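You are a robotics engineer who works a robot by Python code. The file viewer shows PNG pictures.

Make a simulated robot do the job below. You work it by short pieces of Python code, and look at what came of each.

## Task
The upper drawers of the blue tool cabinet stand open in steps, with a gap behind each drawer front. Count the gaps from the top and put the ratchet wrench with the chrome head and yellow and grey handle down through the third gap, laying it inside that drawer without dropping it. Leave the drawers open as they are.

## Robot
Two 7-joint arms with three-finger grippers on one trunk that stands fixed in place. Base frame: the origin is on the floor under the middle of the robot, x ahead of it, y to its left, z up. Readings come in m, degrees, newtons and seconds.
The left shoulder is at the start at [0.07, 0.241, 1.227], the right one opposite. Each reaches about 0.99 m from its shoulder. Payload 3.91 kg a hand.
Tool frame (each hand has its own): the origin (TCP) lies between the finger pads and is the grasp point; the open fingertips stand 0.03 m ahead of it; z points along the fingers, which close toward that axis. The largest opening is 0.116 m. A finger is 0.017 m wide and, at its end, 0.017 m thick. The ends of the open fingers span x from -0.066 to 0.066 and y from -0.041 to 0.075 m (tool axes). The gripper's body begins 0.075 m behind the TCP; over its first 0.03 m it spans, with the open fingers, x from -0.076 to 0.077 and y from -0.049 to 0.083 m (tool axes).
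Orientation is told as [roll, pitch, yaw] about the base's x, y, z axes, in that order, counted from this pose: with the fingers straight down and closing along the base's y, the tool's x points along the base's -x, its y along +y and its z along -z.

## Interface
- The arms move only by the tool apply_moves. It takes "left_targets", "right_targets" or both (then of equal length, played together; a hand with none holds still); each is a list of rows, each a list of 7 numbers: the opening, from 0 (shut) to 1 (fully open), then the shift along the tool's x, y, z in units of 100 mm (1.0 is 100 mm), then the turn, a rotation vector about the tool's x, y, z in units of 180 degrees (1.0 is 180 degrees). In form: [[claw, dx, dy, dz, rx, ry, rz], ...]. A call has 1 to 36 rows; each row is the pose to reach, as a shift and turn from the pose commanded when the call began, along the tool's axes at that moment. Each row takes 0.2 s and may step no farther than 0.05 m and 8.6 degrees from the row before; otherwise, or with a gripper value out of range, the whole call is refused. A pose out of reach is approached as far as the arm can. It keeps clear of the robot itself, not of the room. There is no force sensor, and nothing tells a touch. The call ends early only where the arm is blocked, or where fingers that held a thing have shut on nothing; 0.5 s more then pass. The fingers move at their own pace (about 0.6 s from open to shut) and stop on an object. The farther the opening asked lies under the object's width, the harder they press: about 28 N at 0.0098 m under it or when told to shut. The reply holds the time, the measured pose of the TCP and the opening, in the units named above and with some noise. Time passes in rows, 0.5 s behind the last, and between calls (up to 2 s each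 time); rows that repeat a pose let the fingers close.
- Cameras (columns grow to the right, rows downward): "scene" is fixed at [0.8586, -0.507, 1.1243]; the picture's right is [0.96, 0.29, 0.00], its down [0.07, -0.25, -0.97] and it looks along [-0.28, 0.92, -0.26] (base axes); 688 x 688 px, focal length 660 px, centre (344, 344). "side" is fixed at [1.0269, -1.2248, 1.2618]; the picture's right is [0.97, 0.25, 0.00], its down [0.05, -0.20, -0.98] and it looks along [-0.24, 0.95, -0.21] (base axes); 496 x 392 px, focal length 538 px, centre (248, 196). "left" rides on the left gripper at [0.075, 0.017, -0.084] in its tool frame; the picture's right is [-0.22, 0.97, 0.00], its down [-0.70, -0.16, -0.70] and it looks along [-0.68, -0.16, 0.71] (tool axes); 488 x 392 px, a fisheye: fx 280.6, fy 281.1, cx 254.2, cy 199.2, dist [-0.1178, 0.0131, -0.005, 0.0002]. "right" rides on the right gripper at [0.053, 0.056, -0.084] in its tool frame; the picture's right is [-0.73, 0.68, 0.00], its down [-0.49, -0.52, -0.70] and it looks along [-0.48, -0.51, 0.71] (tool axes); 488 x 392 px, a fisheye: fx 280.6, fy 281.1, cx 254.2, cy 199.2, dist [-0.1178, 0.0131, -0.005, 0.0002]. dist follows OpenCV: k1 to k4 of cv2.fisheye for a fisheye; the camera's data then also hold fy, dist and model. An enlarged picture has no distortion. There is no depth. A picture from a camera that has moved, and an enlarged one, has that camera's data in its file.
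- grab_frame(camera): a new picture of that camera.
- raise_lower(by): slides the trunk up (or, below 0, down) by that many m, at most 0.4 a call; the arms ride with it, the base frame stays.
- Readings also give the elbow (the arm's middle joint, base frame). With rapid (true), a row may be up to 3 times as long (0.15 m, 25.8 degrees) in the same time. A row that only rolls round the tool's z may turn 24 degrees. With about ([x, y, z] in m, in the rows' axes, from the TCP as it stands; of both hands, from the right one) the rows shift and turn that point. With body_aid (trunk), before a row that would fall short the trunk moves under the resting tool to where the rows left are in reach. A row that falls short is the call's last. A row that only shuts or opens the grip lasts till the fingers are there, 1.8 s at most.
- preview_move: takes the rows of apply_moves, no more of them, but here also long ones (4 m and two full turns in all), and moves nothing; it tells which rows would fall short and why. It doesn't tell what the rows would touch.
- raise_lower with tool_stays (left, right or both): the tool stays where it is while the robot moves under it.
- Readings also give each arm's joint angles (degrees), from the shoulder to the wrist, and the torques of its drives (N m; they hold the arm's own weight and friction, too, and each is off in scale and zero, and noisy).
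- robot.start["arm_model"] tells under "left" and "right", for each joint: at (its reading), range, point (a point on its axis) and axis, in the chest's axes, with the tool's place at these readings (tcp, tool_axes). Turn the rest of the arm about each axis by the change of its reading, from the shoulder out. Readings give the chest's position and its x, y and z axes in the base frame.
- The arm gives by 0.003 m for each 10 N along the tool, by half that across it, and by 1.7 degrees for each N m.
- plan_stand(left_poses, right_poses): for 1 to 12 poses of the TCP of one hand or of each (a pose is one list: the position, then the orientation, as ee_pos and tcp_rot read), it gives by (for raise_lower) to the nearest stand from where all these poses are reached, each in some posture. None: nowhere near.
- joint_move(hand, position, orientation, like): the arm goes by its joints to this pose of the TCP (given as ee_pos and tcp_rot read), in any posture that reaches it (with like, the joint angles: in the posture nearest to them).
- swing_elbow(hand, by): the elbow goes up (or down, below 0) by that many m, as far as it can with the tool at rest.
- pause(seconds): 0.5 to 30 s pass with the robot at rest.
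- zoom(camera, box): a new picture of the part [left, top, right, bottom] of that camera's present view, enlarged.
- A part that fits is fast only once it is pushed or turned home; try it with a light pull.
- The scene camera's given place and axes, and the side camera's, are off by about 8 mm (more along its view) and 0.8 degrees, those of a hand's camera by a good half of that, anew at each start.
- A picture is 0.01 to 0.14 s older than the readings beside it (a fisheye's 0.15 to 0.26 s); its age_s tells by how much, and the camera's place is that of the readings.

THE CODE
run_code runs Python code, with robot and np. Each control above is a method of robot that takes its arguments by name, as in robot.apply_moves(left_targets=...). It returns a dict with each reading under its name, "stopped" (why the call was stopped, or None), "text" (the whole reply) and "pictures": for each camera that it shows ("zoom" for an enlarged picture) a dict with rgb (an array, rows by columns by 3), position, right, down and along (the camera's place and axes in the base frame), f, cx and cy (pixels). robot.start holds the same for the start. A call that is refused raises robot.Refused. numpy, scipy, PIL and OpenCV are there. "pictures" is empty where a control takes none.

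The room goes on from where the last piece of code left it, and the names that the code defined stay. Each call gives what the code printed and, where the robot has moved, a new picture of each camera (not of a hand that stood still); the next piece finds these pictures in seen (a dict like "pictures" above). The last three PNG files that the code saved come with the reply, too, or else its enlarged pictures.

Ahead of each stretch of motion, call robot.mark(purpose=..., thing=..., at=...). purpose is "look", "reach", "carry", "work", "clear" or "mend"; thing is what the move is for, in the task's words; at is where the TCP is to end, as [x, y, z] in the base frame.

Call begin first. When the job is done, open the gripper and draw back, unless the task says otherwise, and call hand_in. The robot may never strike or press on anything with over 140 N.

Request:
begin()

```text
The code runs in /workdir/runs/start0.
t: 0.0
left_ee_pos: [0.4342, 0.5599, 1.194]
left_tcp_rot: [0.1, 0.0, 0.0]
left_finger_gap: 0.1158
left_joint angles: [165.1, 4.6, -44.5, 104.3, 28.5, -72.9, -27.8]
left_joint torques: [14.48, -9.89, -0.74, -10.09, -0.1, -0.11, 0.01]
left_elbow: [0.1854, 0.2953, 1.5753]
right_ee_pos: [0.4305, 0.0667, 1.1792]
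right_tcp_rot: [-0.1, 0.0, 0.0]
right_finger_gap: 0.116
right_joint angles: [126.9, 17.2, 80.2, 107.6, 94.0, 98.6, -125.3]
right_joint torques: [29.1, 4.92, 8.56, -6.55, 0.14, 0.12, 0.08]
right_elbow: [0.3623, -0.3188, 1.4408]
trunk travel left (down, up): [-0.764, 0.076]
chest position: [0.0046, 0.0015, 1.2267]
chest axes: [[1.0, 0.0004, -0.0033], [-0.0004, 1.0, -0.0013], [0.0033, 0.0013, 1.0]]
at 0 s; pictures: scene, right, left, side
```

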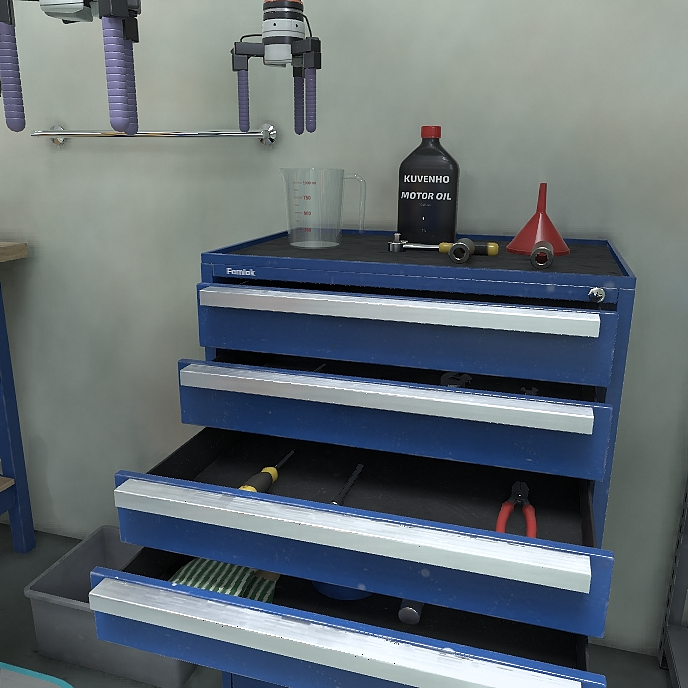

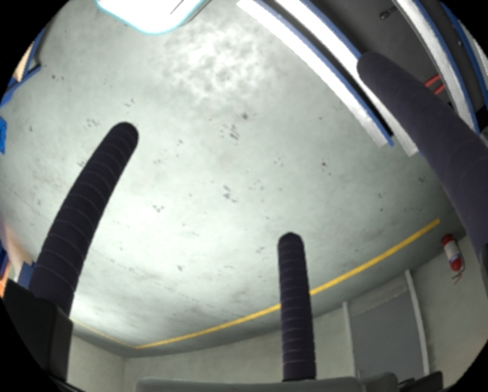

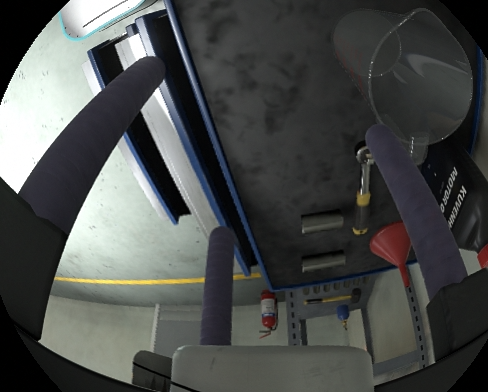

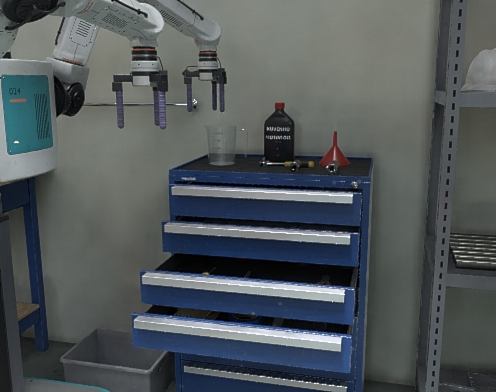

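```python
from PIL import Image
import json
print(robot.start.keys())
print(robot.start['arm_model'])
for k,v in robot.start['pictures'].items():
    print(k,{a:b for a,b in v.items() if a!='rgb'})
z1=robot.zoom(camera='scene',box=[370,190,570,310])
z2=robot.zoom(camera='side',box=[120,120,400,392])
z3=robot.zoom(camera='left',box=[280,120,440,280])
for i,z in enumerate([z1,z2,z3]):
    p=z['pictures']['zoom']
    print({a:b for a,b in p.items() if a!='rgb'},p['rgb'].shape)
```

```text
dict_keys(['stopped', 'text', 't', 'left_ee_pos', 'left_tcp_rot', 'left_finger_gap', 'left_joint angles', 'left_joint torques', 'left_elbow', 'right_ee_pos', 'right_tcp_rot', 'right_finger_gap', 'right_joint angles', 'right_joint torques', 'right_elbow', 'trunk travel left (down, up)', 'chest position', 'chest axes', 'pictures', 'arm_model'])
{'left': {'at': [165.1, 4.61, -44.49, 104.31, 28.5, -72.91, -27.8], 'range': [[-66.0, 170.0], [-23.0, 147.0], [-147.0, 147.0], [2.0, 144.0], [-164.0, 164.0], [-164.0, 164.0], [-172.0, 172.0]], 'point': [[0.0659, 0.1634, 0.0008], [0.0659, 0.2393, 0.0009], [0.094, 0.2481, 0.108], [0.1816, 0.2914, 0.3501], [0.2689, 0.3815, 0.3205], [0.4259, 0.5559, 0.1971], [0.4262, 0.556, 0.1421]], 'axis': [[0.0, -1.0, -0.0013], [-0.9672, -0.0003, 0.254], [-0.2532, -0.0791, -0.9642], [-0.6924, 0.7109, 0.1234], [-0.5922, -0.6576, 0.4658], [0.4011, -0.7669, 0.501], [-0.0059, -0.002, 1.0]], 'slides': [False, False, False, False, False, False, False], 'tcp': [0.4272, 0.5563, -0.0279], 'tool_axes': [[-1.0, -0.0003, -0.0059], [-0.0003, 1.0, 0.002], [0.0059, 0.002, -1.0]]}, 'right': {'at': [126.85, 17.16, 80.16, 107.56, 93.99, 98.61, -125.3], 'range': [[-66.0, 170.0], [-23.0, 147.0], [-147.0, 147.0], [2.0, 144.0], [-164.0, 164.0], [-164.0, 164.0], [-172.0, 172.0]], 'point': [[0.0659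, -0.1667, 0.0004], [0.0659, -0.2426, 0.0003], [0.1506, -0.2755, 0.0641], [0.3591, -0.3215, 0.2145], [0.3971, -0.1983, 0.2158], [0.4208, 0.0633, 0.1799], [0.4211, 0.0634, 0.1249]], 'axis': [[0.0, -1.0, -0.0013], [0.6024, 0.0011, -0.7982], [0.7626, -0.2958, 0.5752], [-0.5533, 0.1622, 0.817], [0.0892, 0.9868, -0.1355], [-0.7041, 0.5015, -0.5027], [0.0051, 0.0021, -1.0]], 'slides': [False, False, False, False, False, False, False], 'tcp': [0.4219, 0.0638, -0.0451], 'tool_axes': [[-1.0, 0.0001, -0.0051], [0.0001, 1.0, 0.0021], [0.0051, 0.0021, -1.0]]}}
scene {'position': array([ 0.8586, -0.507 ,  1.1243]), 'right': array([0.9576, 0.288 , 0.    ]), 'down': array([ 0.075 , -0.2493, -0.9655]), 'along': array([-0.2781,  0.9246, -0.2603]), 'f': 659.9, 'cx': 344.0, 'cy': 344.0, 'age_s': 0.11}
right {'position': array([0.3782, 0.1233, 1.2613]), 'right': array([ 0.7319,  0.6814, -0.001 ]), 'down': array([ 0.488 , -0.5233,  0.6986]), 'along': array([ 0.4755, -0.5119, -0.7155]), 'f': 280.6, 'cx': 254.2, 'cy': 199.2, 'fy': 281.1, 'dist': array([-0.1178,  0.0131, -0.005 ,  0.0002]), 'model': 'fisheye', 'age_s': 0.191}
left {'position': array([0.3604, 0.5779, 1.2779]), 'right': array([ 2.236e-01,  9.747e-01, -9.000e-04]), 'down': array([ 0.6967, -0.1592,  0.6994]), 'along': array([ 0.6815, -0.157 , -0.7147]), 'f': 280.6, 'cx': 254.2, 'cy': 199.2, 'fy': 281.1, 'dist': array([-0.1178,  0.0131, -0.005 ,  0.0002]), 'model': 'fisheye', 'age_s': 0.245}
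side {'position': array([ 1.0269, -1.2248,  1.2618]), 'right': array([0.9687, 0.2483, 0.    ]), 'down': array([ 0.0514, -0.2006, -0.9783]), 'along': array([-0.2429,  0.9477, -0.2071]), 'f': 538.5, 'cx': 248.0, 'cy': 196.0, 'age_s': 0.1}
{'position': array([ 0.8586, -0.507 ,  1.1243]), 'right': array([0.9576, 0.288 , 0.    ]), 'down': array([ 0.075 , -0.2493, -0.9655]), 'along': array([-0.2781,  0.9246, -0.2603]), 'f': 2270.2, 'cx': -89.4, 'cy': 667.4, 'age_s': 0.11} (688, 688, 3)
{'position': array([ 1.0269, -1.2248,  1.2618]), 'right': array([0.9687, 0.2483, 0.    ]), 'down': array([ 0.0514, -0.2006, -0.9783]), 'along': array([-0.2429,  0.9477, -0.2071]), 'f': 776.1, 'cx': 230.7, 'cy': 109.5, 'age_s': 0.1} (392, 496, 3)
{'position': array([0.3604, 0.5779, 1.2779]), 'right': array([ 2.236e-01,  9.747e-01, -9.000e-04]), 'down': array([ 0.6967, -0.1592,  0.6994]), 'along': array([ 0.6815, -0.157 , -0.7147]), 'f': 607.2, 'cx': -56.2, 'cy': 241.3, 'age_s': 0.245} (488, 488, 3)
at 0 s; pictures: 002_zoom.png, 003_zoom.png, 004_zoom.png
```

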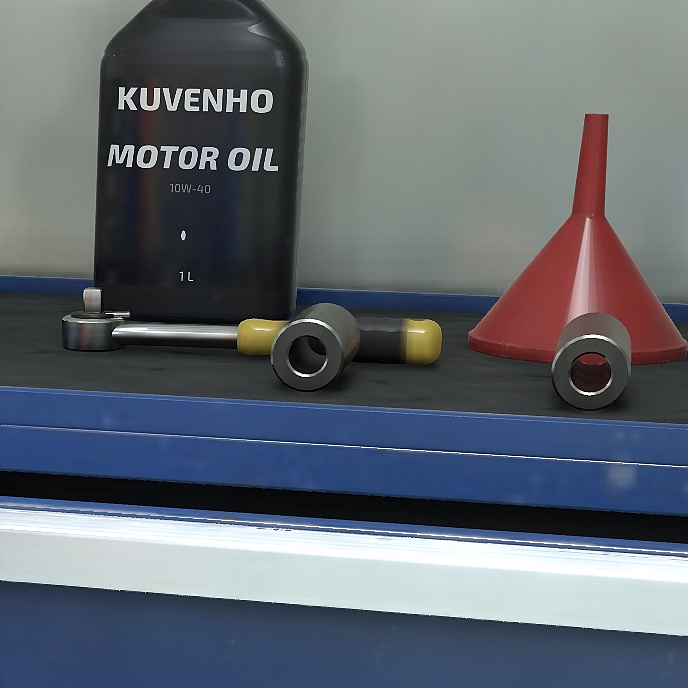

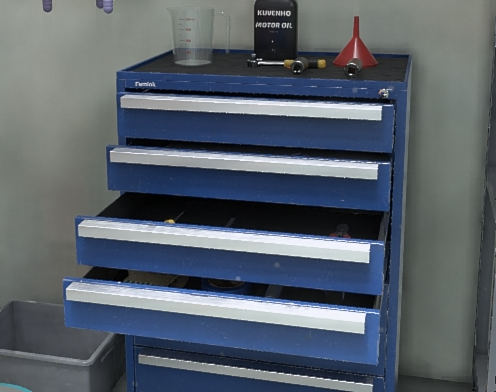

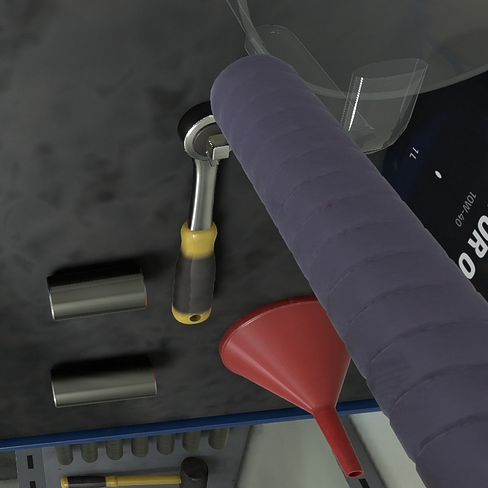

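```python
Z={}
def zm(name,cam,box):
    p=robot.zoom(camera=cam,box=box)['pictures']['zoom']; Z[name]=p
    Image.fromarray(p['rgb']).save(name+'.png'); return p
Z['z1']=z1['pictures']['zoom'];Z['z2']=z2['pictures']['zoom'];Z['z3']=z3['pictures']['zoom']
S0=robot.start['pictures']
zm('a','scene',[80,240,380,540]);zm('b','scene',[380,380,660,660]);zm('c','scene',[420,210,660,450])
```

```text
at 0 s; pictures: a.png, b.png, c.png
```

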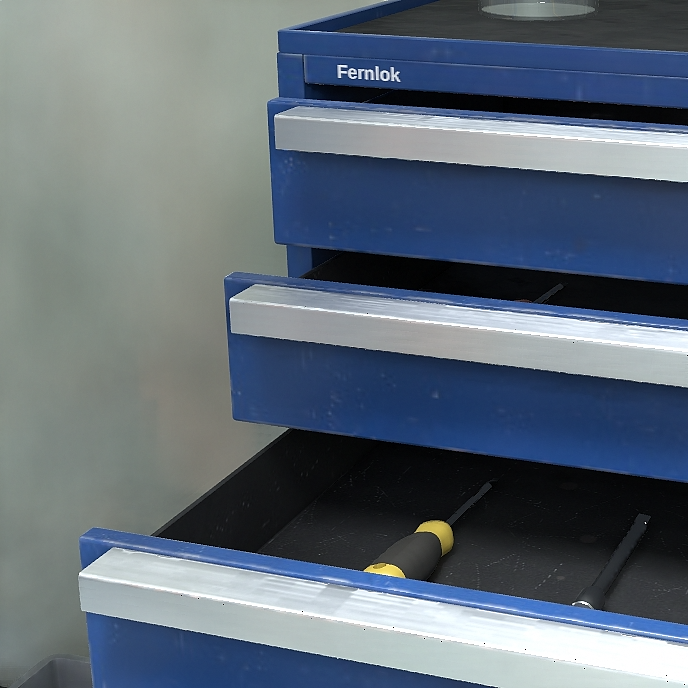

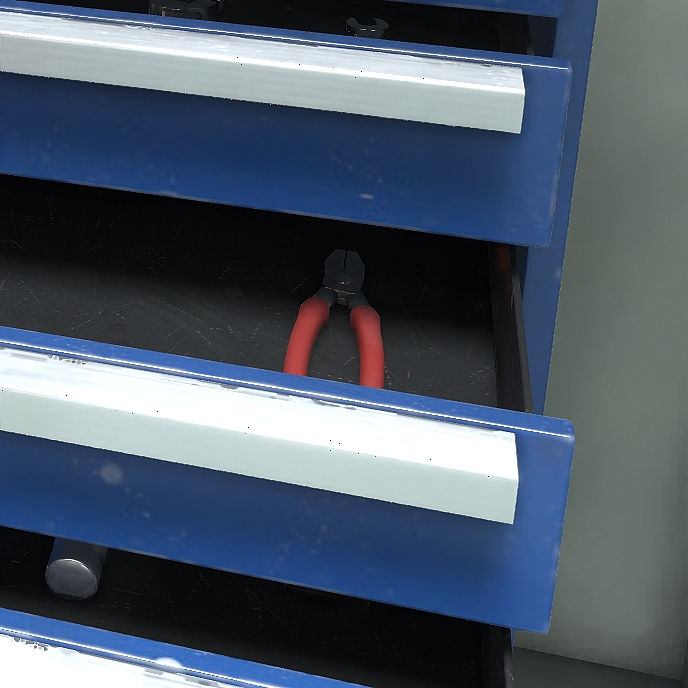

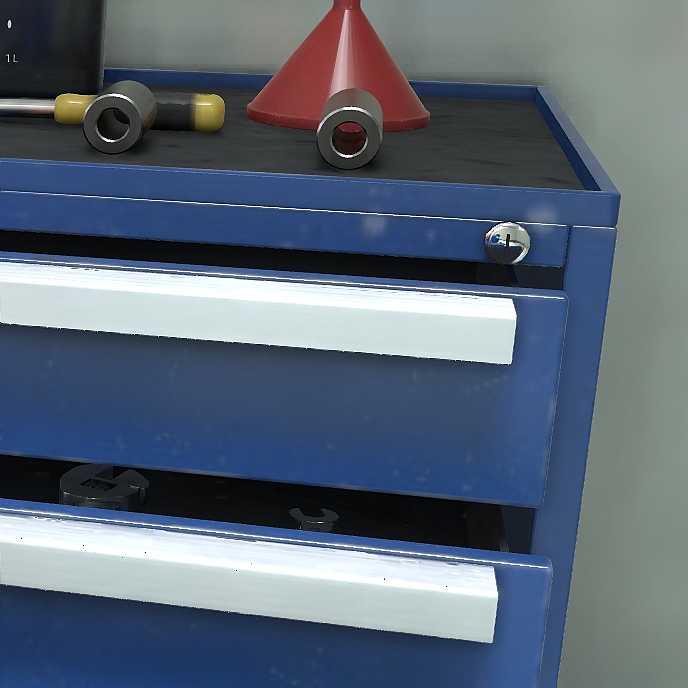

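```python
zm('d','side',[125,160,245,320]);zm('e','side',[280,140,400,330]);zm('f','side',[245,130,365,200])
```

```text
at 0 s; pictures: d.png, e.png, f.png
```

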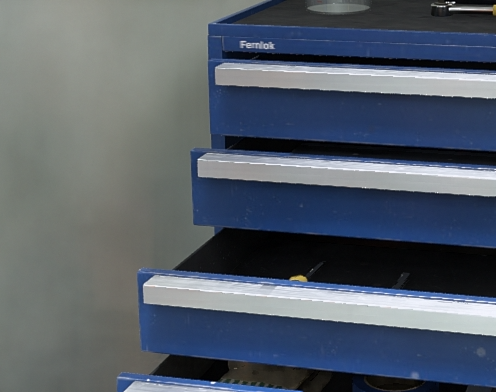

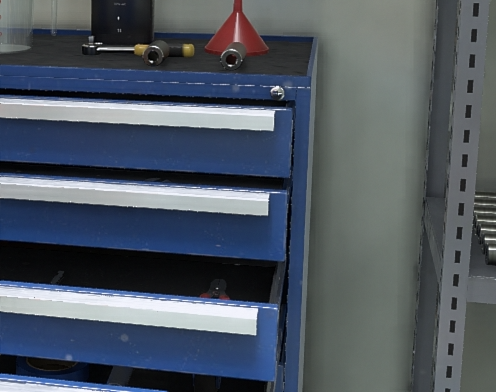

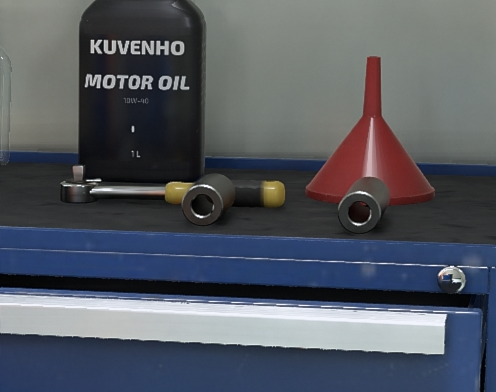

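```python
zm('g','right',[300,0,488,180]);zm('h','left',[60,0,280,300]);zm('i','left',[230,180,430,330])
```

```text
at 0 s; pictures: g.png, h.png, i.png
```

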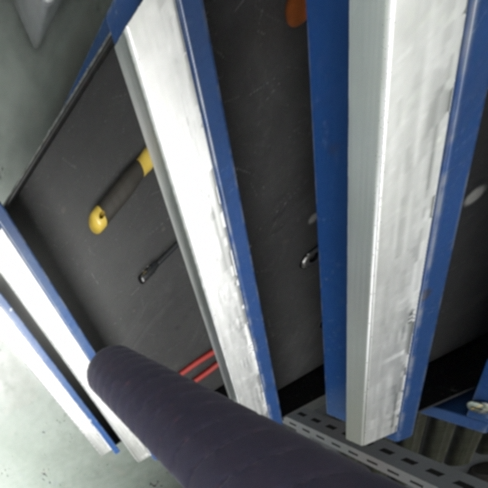

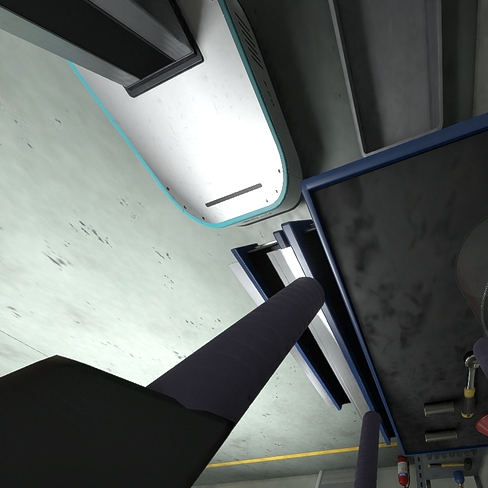

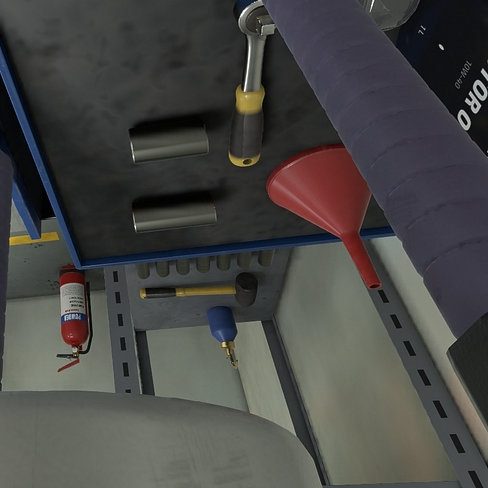

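```python
import cv2
def ray(p,u,v):
    if p.get('model')=='fisheye':
        K=np.array([[p['f'],0,p['cx']],[0,p['fy'],p['cy']],[0,0,1.]])
        x,y=cv2.fisheye.undistortPoints(np.array([[[u,v]]],float),K,np.array(p['dist']))[0,0]
    else:
        x=(u-p['cx'])/p['f'];y=(v-p['cy'])/p.get('fy',p['f'])
    d=x*np.array(p['right'])+y*np.array(p['down'])+np.array(p['along'])
    return np.array(p['position']),d/np.linalg.norm(d)
def proj(p,X):
    d=np.array(X,float)-p['position'];x,y,z=d@p['right'],d@p['down'],d@p['along']
    if p.get('model')=='fisheye':
        r=np.hypot(x,y);th=np.arctan2(r,z);k=p['dist']
        td=th*(1+k[0]*th**2+k[1]*th**4+k[2]*th**6+k[3]*th**8)
        return np.array([p['cx']+p['f']*td*x/r,p['cy']+p['fy']*td*y/r])
    return np.array([p['cx']+p['f']*x/z,p['cy']+p['f']*y/z])
def tri(*obs):
    A=np.zeros((3,3));b=np.zeros(3);R=[]
    for p,u,v in obs:
        o,d=ray(p,u,v);M=np.eye(3)-np.outer(d,d);A+=M;b+=M@o;R.append((o,M))
    X=np.linalg.solve(A,b)
    return X.round(4),[round(float(np.linalg.norm(M@(X-o))),4) for o,M in R]
def onz(p,u,v,z):
    o,d=ray(p,u,v);return (o+d*(z-o[2])/d[2]).round(4)
def ony(p,u,v,y):
    o,d=ray(p,u,v);return (o+d*(y-o[1])/d[1]).round(4)
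print('square top',tri((Z['z1'],93,290),(Z['z3'],221,151),(Z['f'],78,167)))
print('handle start',tri((Z['z1'],240,337),(Z['z3'],199,228),(Z['f'],166,192)))
print('handle end',tri((Z['z1'],440,342),(Z['z3'],191,318),(Z['f'],285,194)))
print('funnel tip',tri((Z['z1'],596,115),(Z['z3'],354,474),(Z['f'],373,57)))
print('socket1 front',tri((Z['z1'],307,355),(Z['z3'],51,298),(Z['f'],203,205)))
print('socket2 front',tri((Z['z1'],591,373),(Z['z3'],54,386),(Z['f'],359,212)))
print('top FL',tri((Z['a'],279,31),(Z['h'],303,183),(Z['d'],208,24)))
print('top FR',tri((Z['c'],620,194),(Z['i'],77,269),(Z['e'],310,80)))
print('d3 TL',tri((Z['a'],80,538),(Z['d'],138,272),(Z['g'],0,208)))
print('d3 TR',tri((Z['b'],575,428),(Z['e'],279,308)))
print('d2 TR',tri((Z['b'],571,65),(Z['e'],286,192),(Z['g'],281,421)))
print('d1 TR',tri((Z['c'],568,295),(Z['e'],292,108),(Z['g'],408,440)))
print('d1 handle TR',tri((Z['c'],516,314),(Z['e'],275,114),(Z['g'],362,445)))
print('d2 handle TL',tri((Z['a'],230,299),(Z['d'],198,161),(Z['g'],126,27)))
print('d3 handle TR',tri((Z['b'],518,479),(Z['e'],257,320),(Z['g'],139,461)))
print('lock',tri((Z['c'],507,243),(Z['e'],277,92),(Z['g'],474,406)))
```

```text
square top (array([0.598 , 0.6862, 0.9959]), [0.0084, 0.0027, 0.0063])
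handle start (array([0.6779, 0.6846, 0.9755]), [0.0068, 0.0019, 0.0051])
handle end (array([0.7809, 0.6851, 0.9762]), [0.0068, 0.0037, 0.0036])
funnel tip (array([0.8464, 0.7716, 1.0867]), [0.0082, 0.006, 0.0022])
socket1 front (array([0.7265, 0.5786, 0.9805]), [0.0068, 0.004, 0.0037])
socket2 front (array([0.8557, 0.5686, 0.9789]), [0.0064, 0.0058, 0.0015])
top FL (array([0.311 , 0.4851, 0.9738]), [0.0089, 0.0046, 0.0089])
top FR (array([0.9842, 0.478 , 0.9685]), [0.0065, 0.0038, 0.0031])
d3 TL (array([0.3369, 0.1836, 0.7156]), [0.011, 0.0098, 0.013])
d3 TR (array([0.9637, 0.2243, 0.6939]), [0.001, 0.001])
d2 TR (array([0.9593, 0.3763, 0.8143]), [0.0051, 0.0018, 0.0068])
d1 TR (array([0.9629, 0.4261, 0.9357]), [0.002, 0.0044, 0.0061])
d1 handle TR (array([0.9385, 0.3858, 0.932 ]), [0.0025, 0.003, 0.0025])
d2 handle TL (array([0.3592, 0.3185, 0.8231]), [0.0088, 0.0097, 0.005])
d3 handle TR (array([0.9382, 0.145 , 0.711 ]), [0.0062, 0.0049, 0.0053])
lock (array([0.9365, 0.4734, 0.9476]), [0.0015, 0.002, 0.0006])
at 0 s; pictures: none, as the robot has not moved
```

```python
zm('j','scene',[200,0,360,150]);zm('k','side',[90,10,250,140]);zm('l','right',[330,0,470,130])
```

```text
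at 0 s; pictures: j.png, k.png, l.png
```

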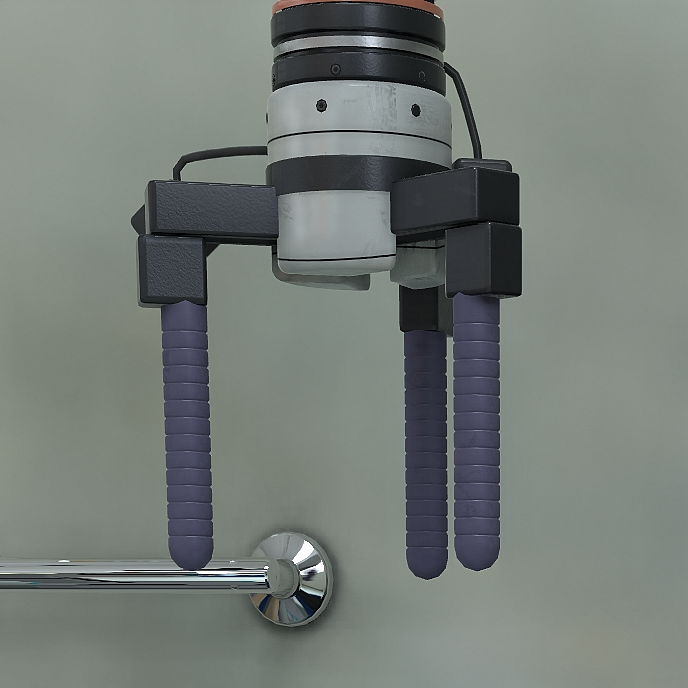

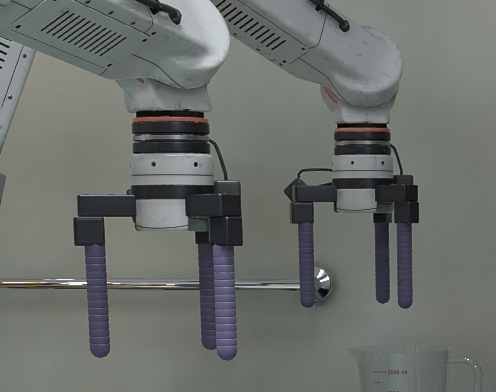

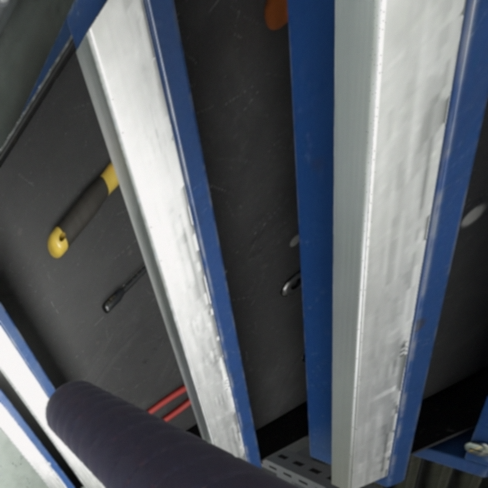

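```python
from scipy.optimize import least_squares
from scipy.spatial.transform import Rotation as Ro
R0=np.diag([-1.,1,-1])
def Rtool(rpy): return Ro.from_euler('xyz',rpy,degrees=True).as_matrix()@R0
def rpy_of(R): return Ro.from_matrix(R@R0.T).as_euler('xyz',degrees=True)
zm('m','scene',[0,60,160,160])
zm('n','right',[350,100,430,170])
zm('o','left',[70,0,190,90])
```

```text
at 0 s; pictures: m.png, n.png, o.png
```

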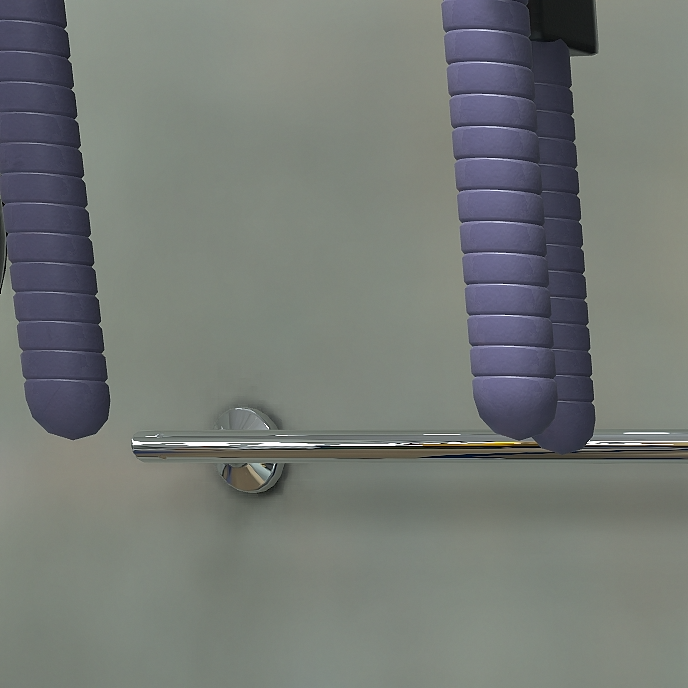

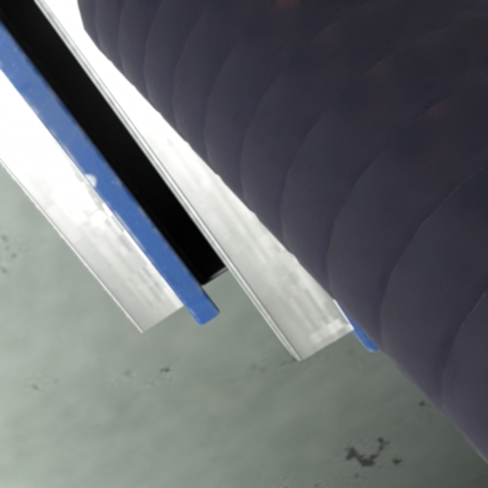

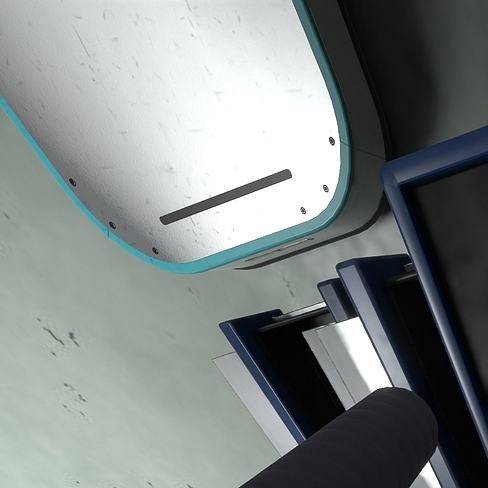

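```python
camof={'z1':'scene','a':'scene','b':'scene','c':'scene','j':'scene','m':'scene','z2':'side','d':'side','e':'side','f':'side','k':'side','z3':'left','h':'left','i':'left','o':'left','g':'right','l':'right','n':'right'}
for c in ['scene','side','left','right']: Z['S'+c]=S0[c];camof['S'+c]=c
cams=['scene','side','left','right']
def corr(p,c6):
    # correction in camera axes
    B=np.array([p['right'],p['down'],p['along']]).T
    U,_,Vt=np.linalg.svd(B);B=U@Vt
    B2=B@Ro.from_rotvec(c6[3:]).as_matrix()
    q=dict(p);q['position']=p['position']+B@c6[:3];q['right'],q['down'],q['along']=B2.T
    return q
names=['x0','y0','psi','W','zt','wf','wh','z1','z2','z3','z4','e1','e2','e3','e4','hd','ho','hh','fh','D','ft']
init=dict(x0=.648,y0=.48,psi=0,W=.336,zt=.972,wf=.32,wh=.295,z1=.935,z2=.82,z3=.705,z4=.59,e1=.05,e2=.12,e3=.29,e4=.32,hd=.035,ho=.005,hh=.025,fh=.11,D=.5,ft=.015)
def cp(P,u,v,z):
    c,s=np.cos(P['psi']),np.sin(P['psi']);return np.array([P['x0']+c*u-s*v,P['y0']+s*u+c*v,z])
def FT(i,s): return lambda P:cp(P,s*P['wf'],-P['e%d'%i],P['z%d'%i])
def FTb(i,s): return lambda P:cp(P,s*P['wf'],-P['e%d'%i]+P['ft'],P['z%d'%i])
def FB(i,s): return lambda P:cp(P,s*P['wf'],-P['e%d'%i],P['z%d'%i]-P['fh'])
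def HT(i,s): return lambda P:cp(P,s*P['wh'],-P['e%d'%i]-P['hd'],P['z%d'%i]-P['ho'])
def HB(i,s): return lambda P:cp(P,s*P['wh'],-P['e%d'%i]-P['hd'],P['z%d'%i]-P['ho']-P['hh'])
def TF(s): return lambda P:cp(P,s*P['W'],0,P['zt'])
def TB(s): return lambda P:cp(P,s*P['W'],P['D'],P['zt'])
def tip(h,k,zz=0.03):
    r=0.0665;loc=[(r*.866,-r/2,zz),(0,r,zz),(-r*.866,-r/2,zz)][k]
    X=np.array(robot.start[h+'_ee_pos'])+Rtool(robot.start[h+'_tcp_rot'])@np.array(loc)
    return lambda P:X
OB=[('a',TF(-1),279,31),('a',FT(1,-1),268,102),('a',HT(1,-1),275,115),('a',HB(1,-1),276,149),('a',FB(1,-1),275,243),
('a',FT(2,-1),224,278),('a',HT(2,-1),230,299),('a',HB(2,-1),231,333),('a',FB(2,-1),233,421),
('a',FT(3,-1),79,538),('a',FTb(3,-1),93,527),('a',HT(3,-1),79,574),('a',HB(3,-1),81,610),
('b',HT(2,1),524,94),('b',HB(2,1),520,133),('b',FT(2,1),572,68),('b',FB(2,1),550,248),
('b',HT(3,1),518,479),('b',HB(3,1),513,524),('b',FT(3,1),576,436),('b',FB(3,1),549,635),
('c',TF(1),620,194),('c',TB(1),546,87),('c',HT(1,1),516,317),('c',HB(1,1),511,363),('c',FT(1,1),569,297),('c',FB(1,1),543,509),
('d',TF(-1),208,24),('d',HT(1,-1),215,66),('d',HB(1,-1),216,84),('d',FT(2,-1),191,150),('d',HT(2,-1),198,159),('d',HB(2,-1),198,176),('d',FB(2,-1),194,225),('d',FT(3,-1),137,271),('d',HT(3,-1),143,285),('d',HB(3,-1),144,303),('d',FB(3,-1),141,350),
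('e',TF(1),309,79),('e',TB(1),319,36),('e',HB(1,1),274,131),('e',HB(2,1),268,216),('e',HT(3,1),257,319),('e',HB(3,1),256,335),('e',FT(3,1),279,309),('e',FB(3,1),275,381),('e',FT(2,1),287,193),
('o',TF(-1),381,163),('i',TF(1),77,270),('o',FT(3,-1),218,323),('o',HT(3,-1),213,359),('o',HT(2,-1),302,332),('o',FT(1,-1),335,263),('o',HT(1,-1),316,330),
('n',HT(3,1),299,361),('n',HT(4,1),142,333),('n',FT(4,1),200,326),('n',FTb(4,1),221,314),
('g',HT(1,1),362,446),('g',HB(1,1),346,438),('g',HT(2,-1),126,28),('g',FTb(2,1),283,421),
('Sscene',HT(4,-1),89,593),('Sscene',FT(4,-1),90,571),('z2',FT(4,-1),63,281),('z2',HT(4,1),366,319),
('j',tip('left',0),192,570),('j',tip('left',1),427,578),('j',tip('left',2),477,570),
('m',tip('right',0),72,439),('m',tip('right',1),562,453),('m',tip('right',2),518,439),
('k',tip('left',0),308,307),('k',tip('left',1),383,304),('k',tip('left',2),405,309),
('k',tip('right',0),100,358),('k',tip('right',1),210,351),('k',tip('right',2),228,360)]
FREE={'sq':[('z1',93,290),('z3',221,152),('f',78,167)],'funnel':[('z1',596,115),('z3',354,474),('f',373,57)],
's1':[('z1',307,355),('z3',51,298),('f',203,205)],'s2':[('z1',591,373),('z3',54,386),('f',359,212)]}
def solve():
    fk=list(FREE)
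    x0=np.r_[np.zeros(24),[init[n] for n in names],np.concatenate([tri(*[(Z[a],u,v) for a,u,v in FREE[k]])[0] for k in fk])]
    def unpack(x):
        return {c:x[6*i:6*i+6] for i,c in enumerate(cams)},dict(zip(names,x[24:24+len(names)])),dict(zip(fk,x[24+len(names):].reshape(-1,3)))
    def res(x,verbose=False):
        C,P,F=unpack(x);Q={k:corr(Z[k],C[camof[k]]) for k in camof};r=[]
        for k,f,u,v in OB:
            e=proj(Q[k],f(P))-[u,v]; r+=list(e/1.5)
            if verbose and np.linalg.norm(e)>3: print(k,u,v,e.round(1))
        for n in fk:
            for k,u,v in FREE[n]:
                e=proj(Q[k],F[n])-[u,v]; r+=list(e/1.5)
                if verbose and np.linalg.norm(e)>3: print(n,k,u,v,e.round(1))
        for c in cams:
            s=1 if c in('scene','side') else .55
            r+=list(C[c][:3]/(np.array([.006,.006,.01])*s))+list(C[c][3:]/(np.radians(.6)*s))
        return np.array(r)
    s=least_squares(res,x0,loss='soft_l1',x_scale=0.01)
    res(s.x,True)
    cov=np.linalg.pinv(s.jac.T@s.jac);sd=np.sqrt(np.diag(cov))
    C,P,F=unpack(s.x)
    print('cost',s.cost)
    for c in cams: print(c,(C[c][:3]*1000).round(1),np.degrees(C[c][3:]).round(2))
    print({n:(round(P[n],4),round(sd[24+i],4)) for i,n in enumerate(names)}.__repr__().replace('np.float64',''))
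    print({k:v.round(4) for k,v in F.items()})
    return C,P,F,{k:corr(Z[k],C[camof[k]]) for k in camof}
C,P,F,Q=solve()
```

```text
g 283 421 [ 1.2 11.3]
cost 32.73988674683915
scene [ 7.8 -7.  -2. ] [-0.95 -0.31 -0.57]
side [-0.9 -5.1  2.5] [-0.1   0.09  0.31]
left [-0.1  0.4 -4.9] [-0.23  0.28 -0.31]
right [-3.7 -0.9  2.6] [-0.02  0.16 -0.42]
{'x0': ((0.6492), (0.0009)), 'y0': ((0.4834), (0.0028)), 'psi': ((0.0018), (0.0019)), 'W': ((0.3385), (0.0012)), 'zt': ((0.9693), (0.0009)), 'wf': ((0.3149), (0.0011)), 'wh': ((0.2901), (0.001)), 'z1': ((0.93), (0.0009)), 'z2': ((0.8219), (0.0012)), 'z3': ((0.7144), (0.0016)), 'z4': ((0.6076), (0.0023)), 'e1': ((0.0616), (0.0011)), 'e2': ((0.132), (0.0014)), 'e3': ((0.3076), (0.0016)), 'e4': ((0.3744), (0.0019)), 'hd': ((0.0347), (0.0008)), 'ho': ((0.0025), (0.0006)), 'hh': ((0.0225), (0.0006)), 'fh': ((0.1036), (0.0007)), 'D': ((0.4523), (0.0111)), 'ft': ((0.014), (0.001))}
{'sq': array([0.5995, 0.6906, 0.9911]), 'funnel': array([0.8478, 0.7786, 1.0837]), 's1': array([0.7288, 0.581 , 0.9775]), 's2': array([0.8585, 0.5717, 0.9772])}
at 0 s; pictures: none, as the robot has not moved
```

```python
def zq(name,cam,box,gamma=1):
    p=zm(name,cam,box);camof[name]=cam;Q[name]=corr(p,C[cam])
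    if gamma!=1: Image.fromarray((255*(p['rgb']/255.)**gamma).astype('uint8')).save(name+'.png')
zq('p','scene',[170,400,380,530],.55);zq('q','right',[340,0,410,45],.6);zq('r','scene',[470,450,620,570],.55)
```

```text
at 0 s; pictures: p.png, q.png, r.png
```

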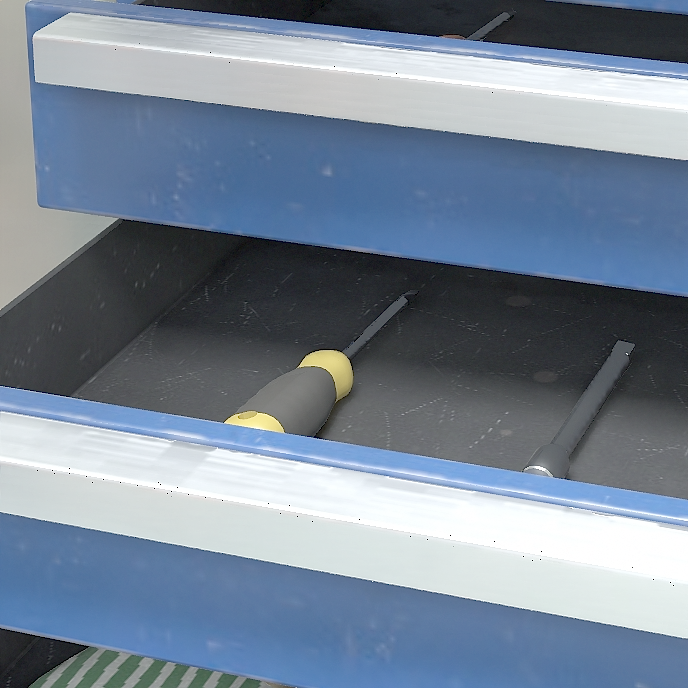

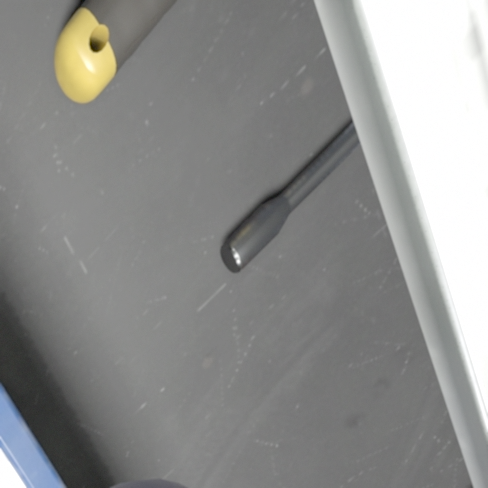

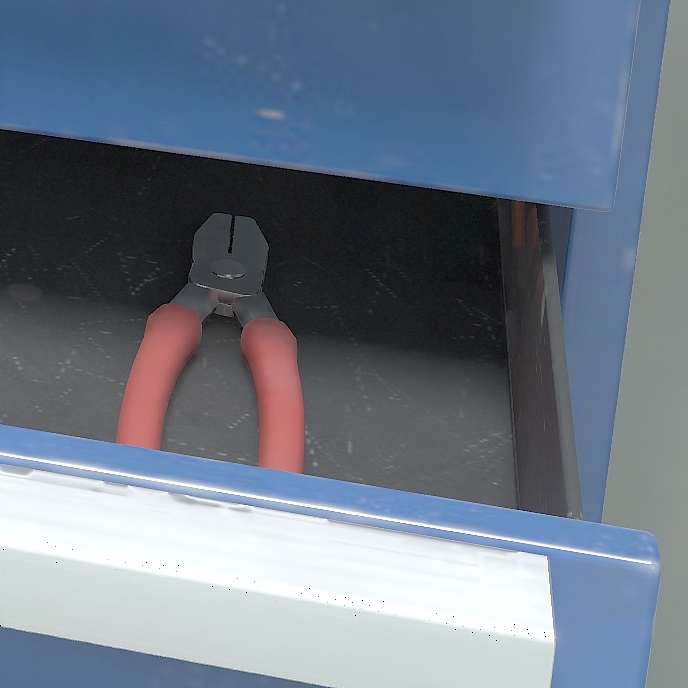

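```python
print('sd hole',tri((Q['p'],247,414),(Q['q'],99,38)))
print('ext neck',tri((Q['p'],557,448),(Q['q'],284,202)))
print('ext end',tri((Q['p'],538,478),(Q['q'],231,258)))
print('scratch',tri((Q['p'],492,429),(Q['q'],283,85)))
for z in (.62,.625,.63):
  print(z,'floor L edge',onz(Q['p'],73,397,z),onz(Q['p'],200,283,z),'R edge',onz(Q['r'],517,510,z),onz(Q['r'],507,350,z))
for uv in [(117,440),(303,470),(228,214),(147,320)]: print('pliers',onz(Q['r'],*uv,.63))
print('pliers right cam',onz(Q['l'],148,410,.63),onz(Q['l'],185,387,.63))
print('ext',onz(Q['p'],625,343,.63),onz(Q['p'],570,462,.63))
zq('s','left',[335,135,385,240]);zq('t','scene',[385,200,505,290]);zq('u','left',[295,195,385,255],.7)
```

```text
sd hole (array([0.4667, 0.3012, 0.6539]), [0.0001, 0.0001])
ext neck (array([0.5985, 0.3501, 0.6328]), [0.0012, 0.0012])
ext end (array([0.5993, 0.3204, 0.6339]), [0.0006, 0.0006])
scratch (array([0.5579, 0.3701, 0.6243]), [0.0031, 0.0031])
0.62 floor L edge [0.3492 0.3475 0.62  ] [0.3488 0.487  0.62  ] R edge [0.9481 0.3469 0.62  ] [0.9483 0.4433 0.62  ]
0.625 floor L edge [0.3542 0.3392 0.625 ] [0.3539 0.4773 0.625 ] R edge [0.9473 0.3386 0.625 ] [0.9475 0.434  0.625 ]
0.63 floor L edge [0.3593 0.3309 0.63  ] [0.3589 0.4676 0.63  ] R edge [0.9465 0.3303 0.63  ] [0.9467 0.4248 0.63  ]
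pliers [0.8319 0.3323 0.63  ]
pliers [0.8862 0.3328 0.63  ]
pliers [0.8566 0.4915 0.63  ]
pliers [0.8351 0.4083 0.63  ]
pliers right cam [0.8324 0.3199 0.63  ] [0.8402 0.3863 0.63  ]
ext [0.5982 0.4701 0.63  ] [0.6071 0.3458 0.63  ]
at 0 s; pictures: s.png, t.png, u.png
```

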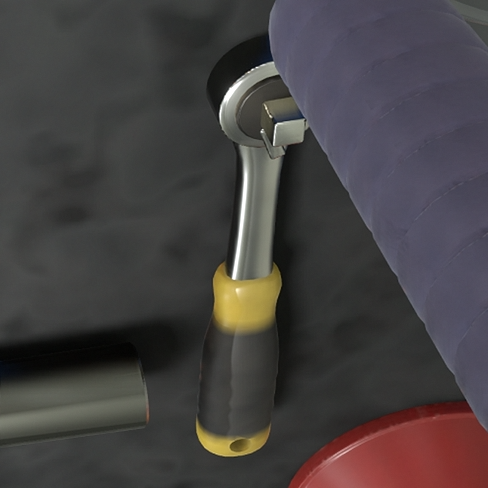

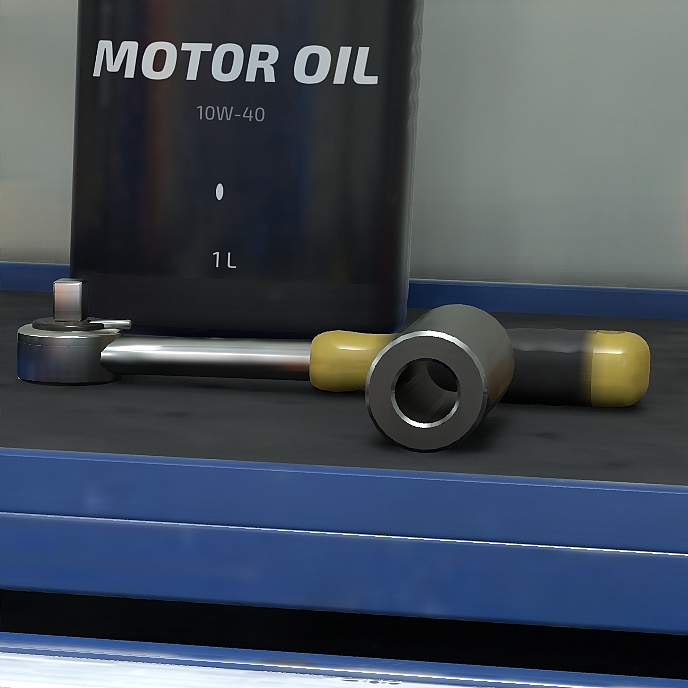

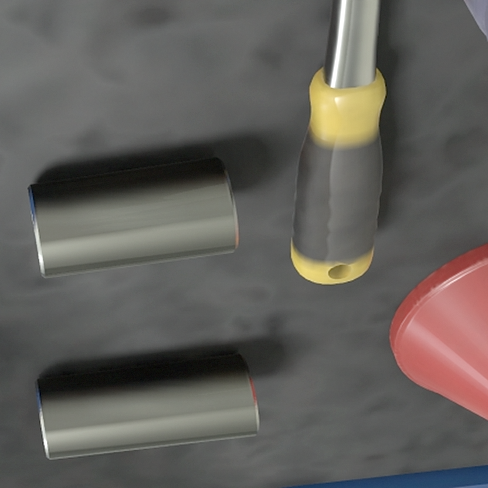

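```python
print('hole',tri((Q['t'],613,332),(Q['u'],339,271),(Q['s'],239,445)))
print('sq top',tri((Q['t'],70,281),(Q['s'],289,131)))
print('shaft top at handle',tri((Q['t'],312,341),(Q['s'],251,280)))
for uv in [(17,352),(68,385),(310,361),(345,331),(345,391),(520,328),(520,402),(560,329),(560,404),(610,332),(610,407),(650,370),(200,338),(200,376)]:
    print('t',uv,ony(Q['t'],*uv,.689))
for uv in [(309,95),(386,92),(310,125),(381,125),(294,195),(383,190),(291,250),(375,250),(328,40),(378,40)]:
    print('u',uv,onz(Q['u'],*uv,.972))
for uv in [(226,162),(238,248),(235,200),(28,186),(45,276)]:
    print('sock',uv,onz(Q['u'],*uv,.9775))
for uv in [(365,400),(488,398),(426,452),(426,330)]: print('sockf',ony(Q['t'],*uv,.581))
print('bottle drop',tri((Q['t'],220,191),(Q['z3'],437,175)))
print('bottle', [ony(Q['z1'],*uv,.81) for uv in [(95,300),(297,300),(100,60),(305,60)]], ony(Q['Sscene'],431,125,.83))
print('funnel base',onz(Q['z3'],220,350,.962),onz(Q['z3'],290,297,.962))
zq('v','scene',[270,150,400,260]);zq('w','left',[325,0,488,180],.7)
```

```text
hole (array([0.771 , 0.6894, 0.9828]), [0.0005, 0.0003, 0.0003])
sq top (array([0.5997, 0.6907, 0.9915]), [0.0, 0.0])
shaft top at handle (array([0.6788, 0.6892, 0.9765]), [0.0004, 0.0004])
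t (17, 352) [0.5834 0.689  0.9683]
t (68, 385) [0.6005 0.689  0.9585]
t (310, 361) [0.6783 0.689  0.9699]
t (345, 331) [0.6888 0.689  0.9798]
t (345, 391) [0.6898 0.689  0.961 ]
t (520, 328) [0.743  0.689  0.9832]
t (520, 402) [0.7444 0.689  0.9603]
t (560, 329) [0.7552 0.689  0.9835]
t (560, 404) [0.7567 0.689  0.9604]
t (610, 332) [0.7704 0.689  0.9833]
t (610, 407) [0.7719 0.689  0.9602]
t (650, 370) [0.7832 0.689  0.9722]
t (200, 338) [0.6429 0.689  0.9755]
t (200, 376) [0.6434 0.689  0.9635]
u (309, 95) [0.6844 0.6772 0.972 ]
u (386, 92) [0.6885 0.7024 0.972 ]
u (310, 125) [0.6993 0.6783 0.972 ]
u (381, 125) [0.7046 0.7022 0.972 ]
u (294, 195) [0.7357 0.6744 0.972 ]
u (383, 190) [0.7398 0.7059 0.972 ]
u (291, 250) [0.7682 0.6746 0.972 ]
u (375, 250) [0.7751 0.706  0.972 ]
u (328, 40) [0.6601 0.6819 0.972 ]
u (378, 40) [0.6636 0.6977 0.972 ]
sock (226, 162) [0.706  0.6488 0.9775]
sock (238, 248) [0.7554 0.6535 0.9775]
sock (235, 200) [0.7272 0.6521 0.9775]
sock (28, 186) [0.7036 0.5799 0.9775]
sock (45, 276) [0.7568 0.5811 0.9775]
sockf [0.7116 0.581  0.9742]
sockf [0.7464 0.581  0.9765]
sockf [0.7298 0.581  0.9602]
sockf [0.7278 0.581  0.9949]
bottle drop (array([0.6264, 0.8036, 1.0112]), [0.0, 0.0])
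bottle [array([0.5742, 0.81  , 0.9712]), array([0.6923, 0.81  , 0.9763]), array([0.5728, 0.81  , 1.1075]), array([0.6894, 0.81  , 1.1091])] [0.629  0.83   1.1874]
funnel base [0.8523 0.7223 0.962 ] [0.7878 0.7708 0.962 ]
at 0 s; pictures: v.png, w.png
```

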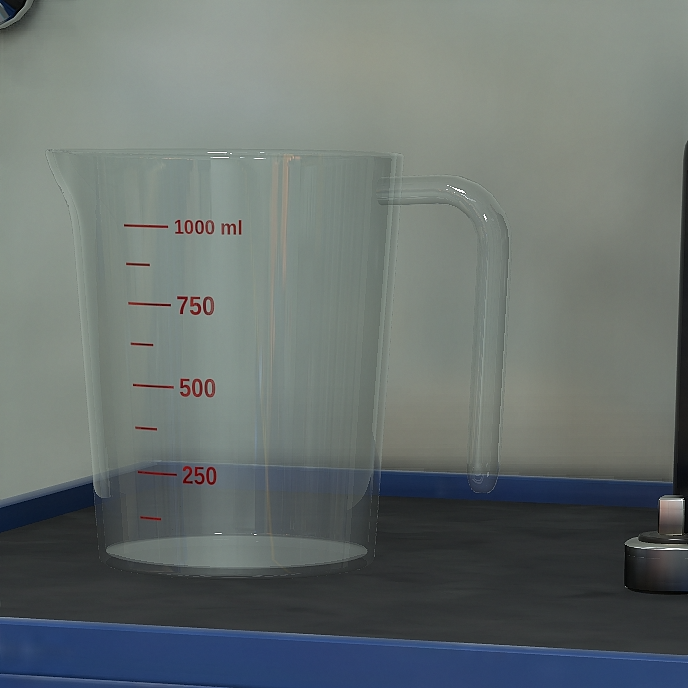

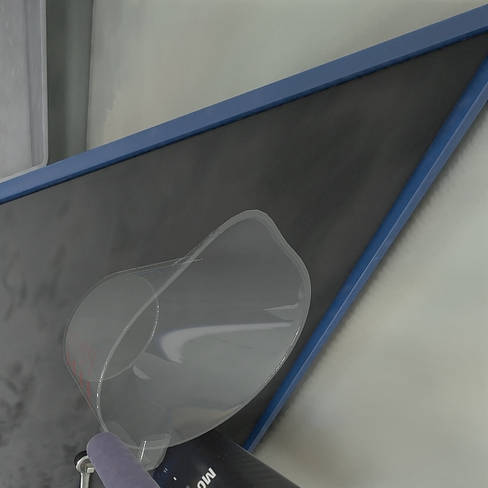

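```python
print('jug base',onz(Q['v'],237,555,.962),'rim',[ony(Q['v'],*uv,.68) for uv in [(47,150),(403,153),(509,235)]])
print('spout',tri((Q['v'],47,150),(Q['w'],256,210)))
st=robot.start
def rows_to(p0,Rm0,poses):
    out=[]
    for g,p,Rm in poses:
        d=Rm0.T@(np.array(p)-p0)*10; rv=Ro.from_matrix(Rm0.T@Rm).as_rotvec()/np.pi
        out.append([float(g),*map(float,d),*map(float,rv)])
    return out
p0=np.array(st['left_ee_pos']);Rm0=Rtool(st['left_tcp_rot'])
for x in (.66,.688,.712):
  for yaw in (66,):
    r=robot.preview_move(left_targets=rows_to(p0,Rm0,[(.6,[x,.695,1.08],Rtool([0,0,yaw])),(.6,[x,.695,.992],Rtool([0,0,yaw]))]))
    print(x,yaw,r['text'])
    print(robot.plan_stand(left_poses=[[x,.695,1.08,0,0,yaw],[x,.695,.992,0,0,yaw],[.68,.245,.655,0,0,yaw]])['text'])
```

```text
jug base [0.4336 0.7058 0.962 ] rim [array([0.3722, 0.68  , 1.1052]), array([0.5038, 0.68  , 1.106 ]), array([0.542 , 0.68  , 1.0794])]
spout (array([0.3629, 0.7071, 1.1052]), [0.002, 0.002])
0.66 66 every row is in reach
by: None
0.688 66 left hand would fall short: row 1, 2 (row 1: the arm is stretched; short by 0.008 m and 2.0 degrees; no clear posture reaches the last pose from here; it does with the tool turned by [27.0, -12.0, 0.0] degrees about the base axes; with body_aid the robot looks for a place from which the rows are in reach)
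by: None
0.712 66 left hand would fall short: row 1, 2 (row 1: the arm is stretched; short by 0.03 m and 6.0 degrees; no clear posture reaches the last pose from here; it does with the tool turned by [27.0, -12.0, 0.0] degrees about the base axes; with body_aid the robot looks for a place from which the rows are in reach)
by: None
at 0 s; pictures: scene, side
```

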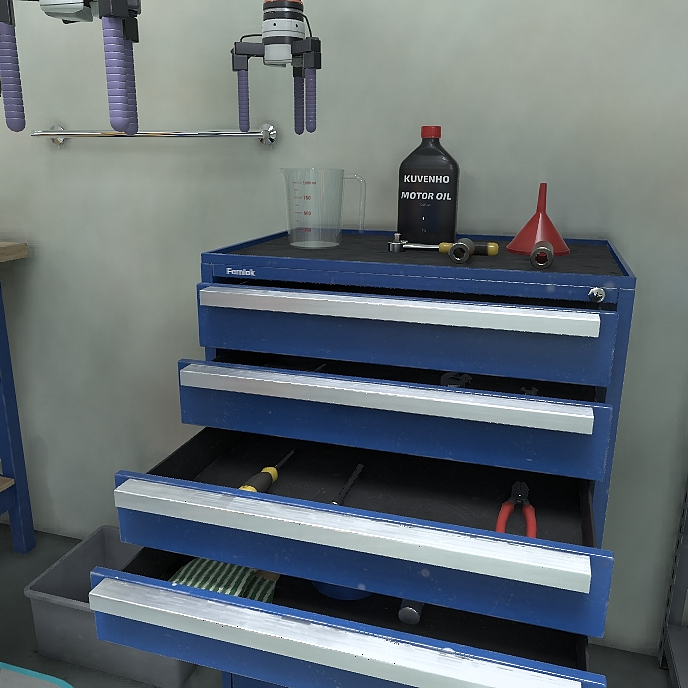

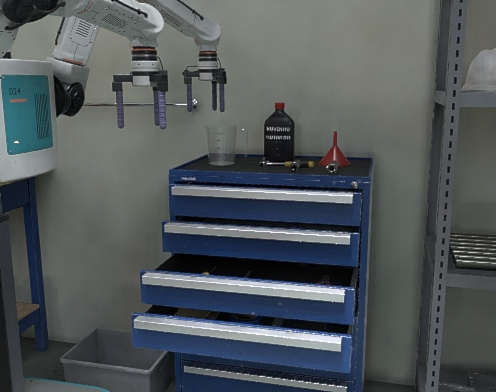

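```python
def Rl(yaw,lean,az=36):
    a=np.radians(az);ax=np.array([np.sin(a),-np.cos(a),0])
    return Ro.from_rotvec(ax*np.radians(lean)).as_matrix()@Rtool([0,0,yaw])
print(Rl(66,6)[:,2])
for lean in (3,4,5,6,7,8):
    Rg=Rl(66,lean)
    r=robot.preview_move(left_targets=rows_to(p0,Rm0,[(.8,[.6,.62,1.17],Rl(40,lean/2)),(.6,[.682,.692,1.05],Rg),(.6,[.684,.694,.993],Rg),(.6,[.68,.69,1.07],Rg),(.6,[.68,.4,1.06],Rg),(.6,[.68,.245,.95],Rg),(.6,[.68,.245,.655],Rg)]))
    print(lean,r['text'])
    print(robot.plan_stand(left_poses=[[.684,.694,.993,*rpy_of(Rg)],[.68,.245,.655,*rpy_of(Rg)]])['text'])
```

```text
[ 0.0845653   0.06144029 -0.9945219 ]
3 every row is in reach
by: None
4 every row is in reach
by: None
5 every row is in reach
by: None
6 every row is in reach
by: None
7 every row is in reach
by: None
8 every row is in reach
by: None
at 0 s; pictures: scene, side
```

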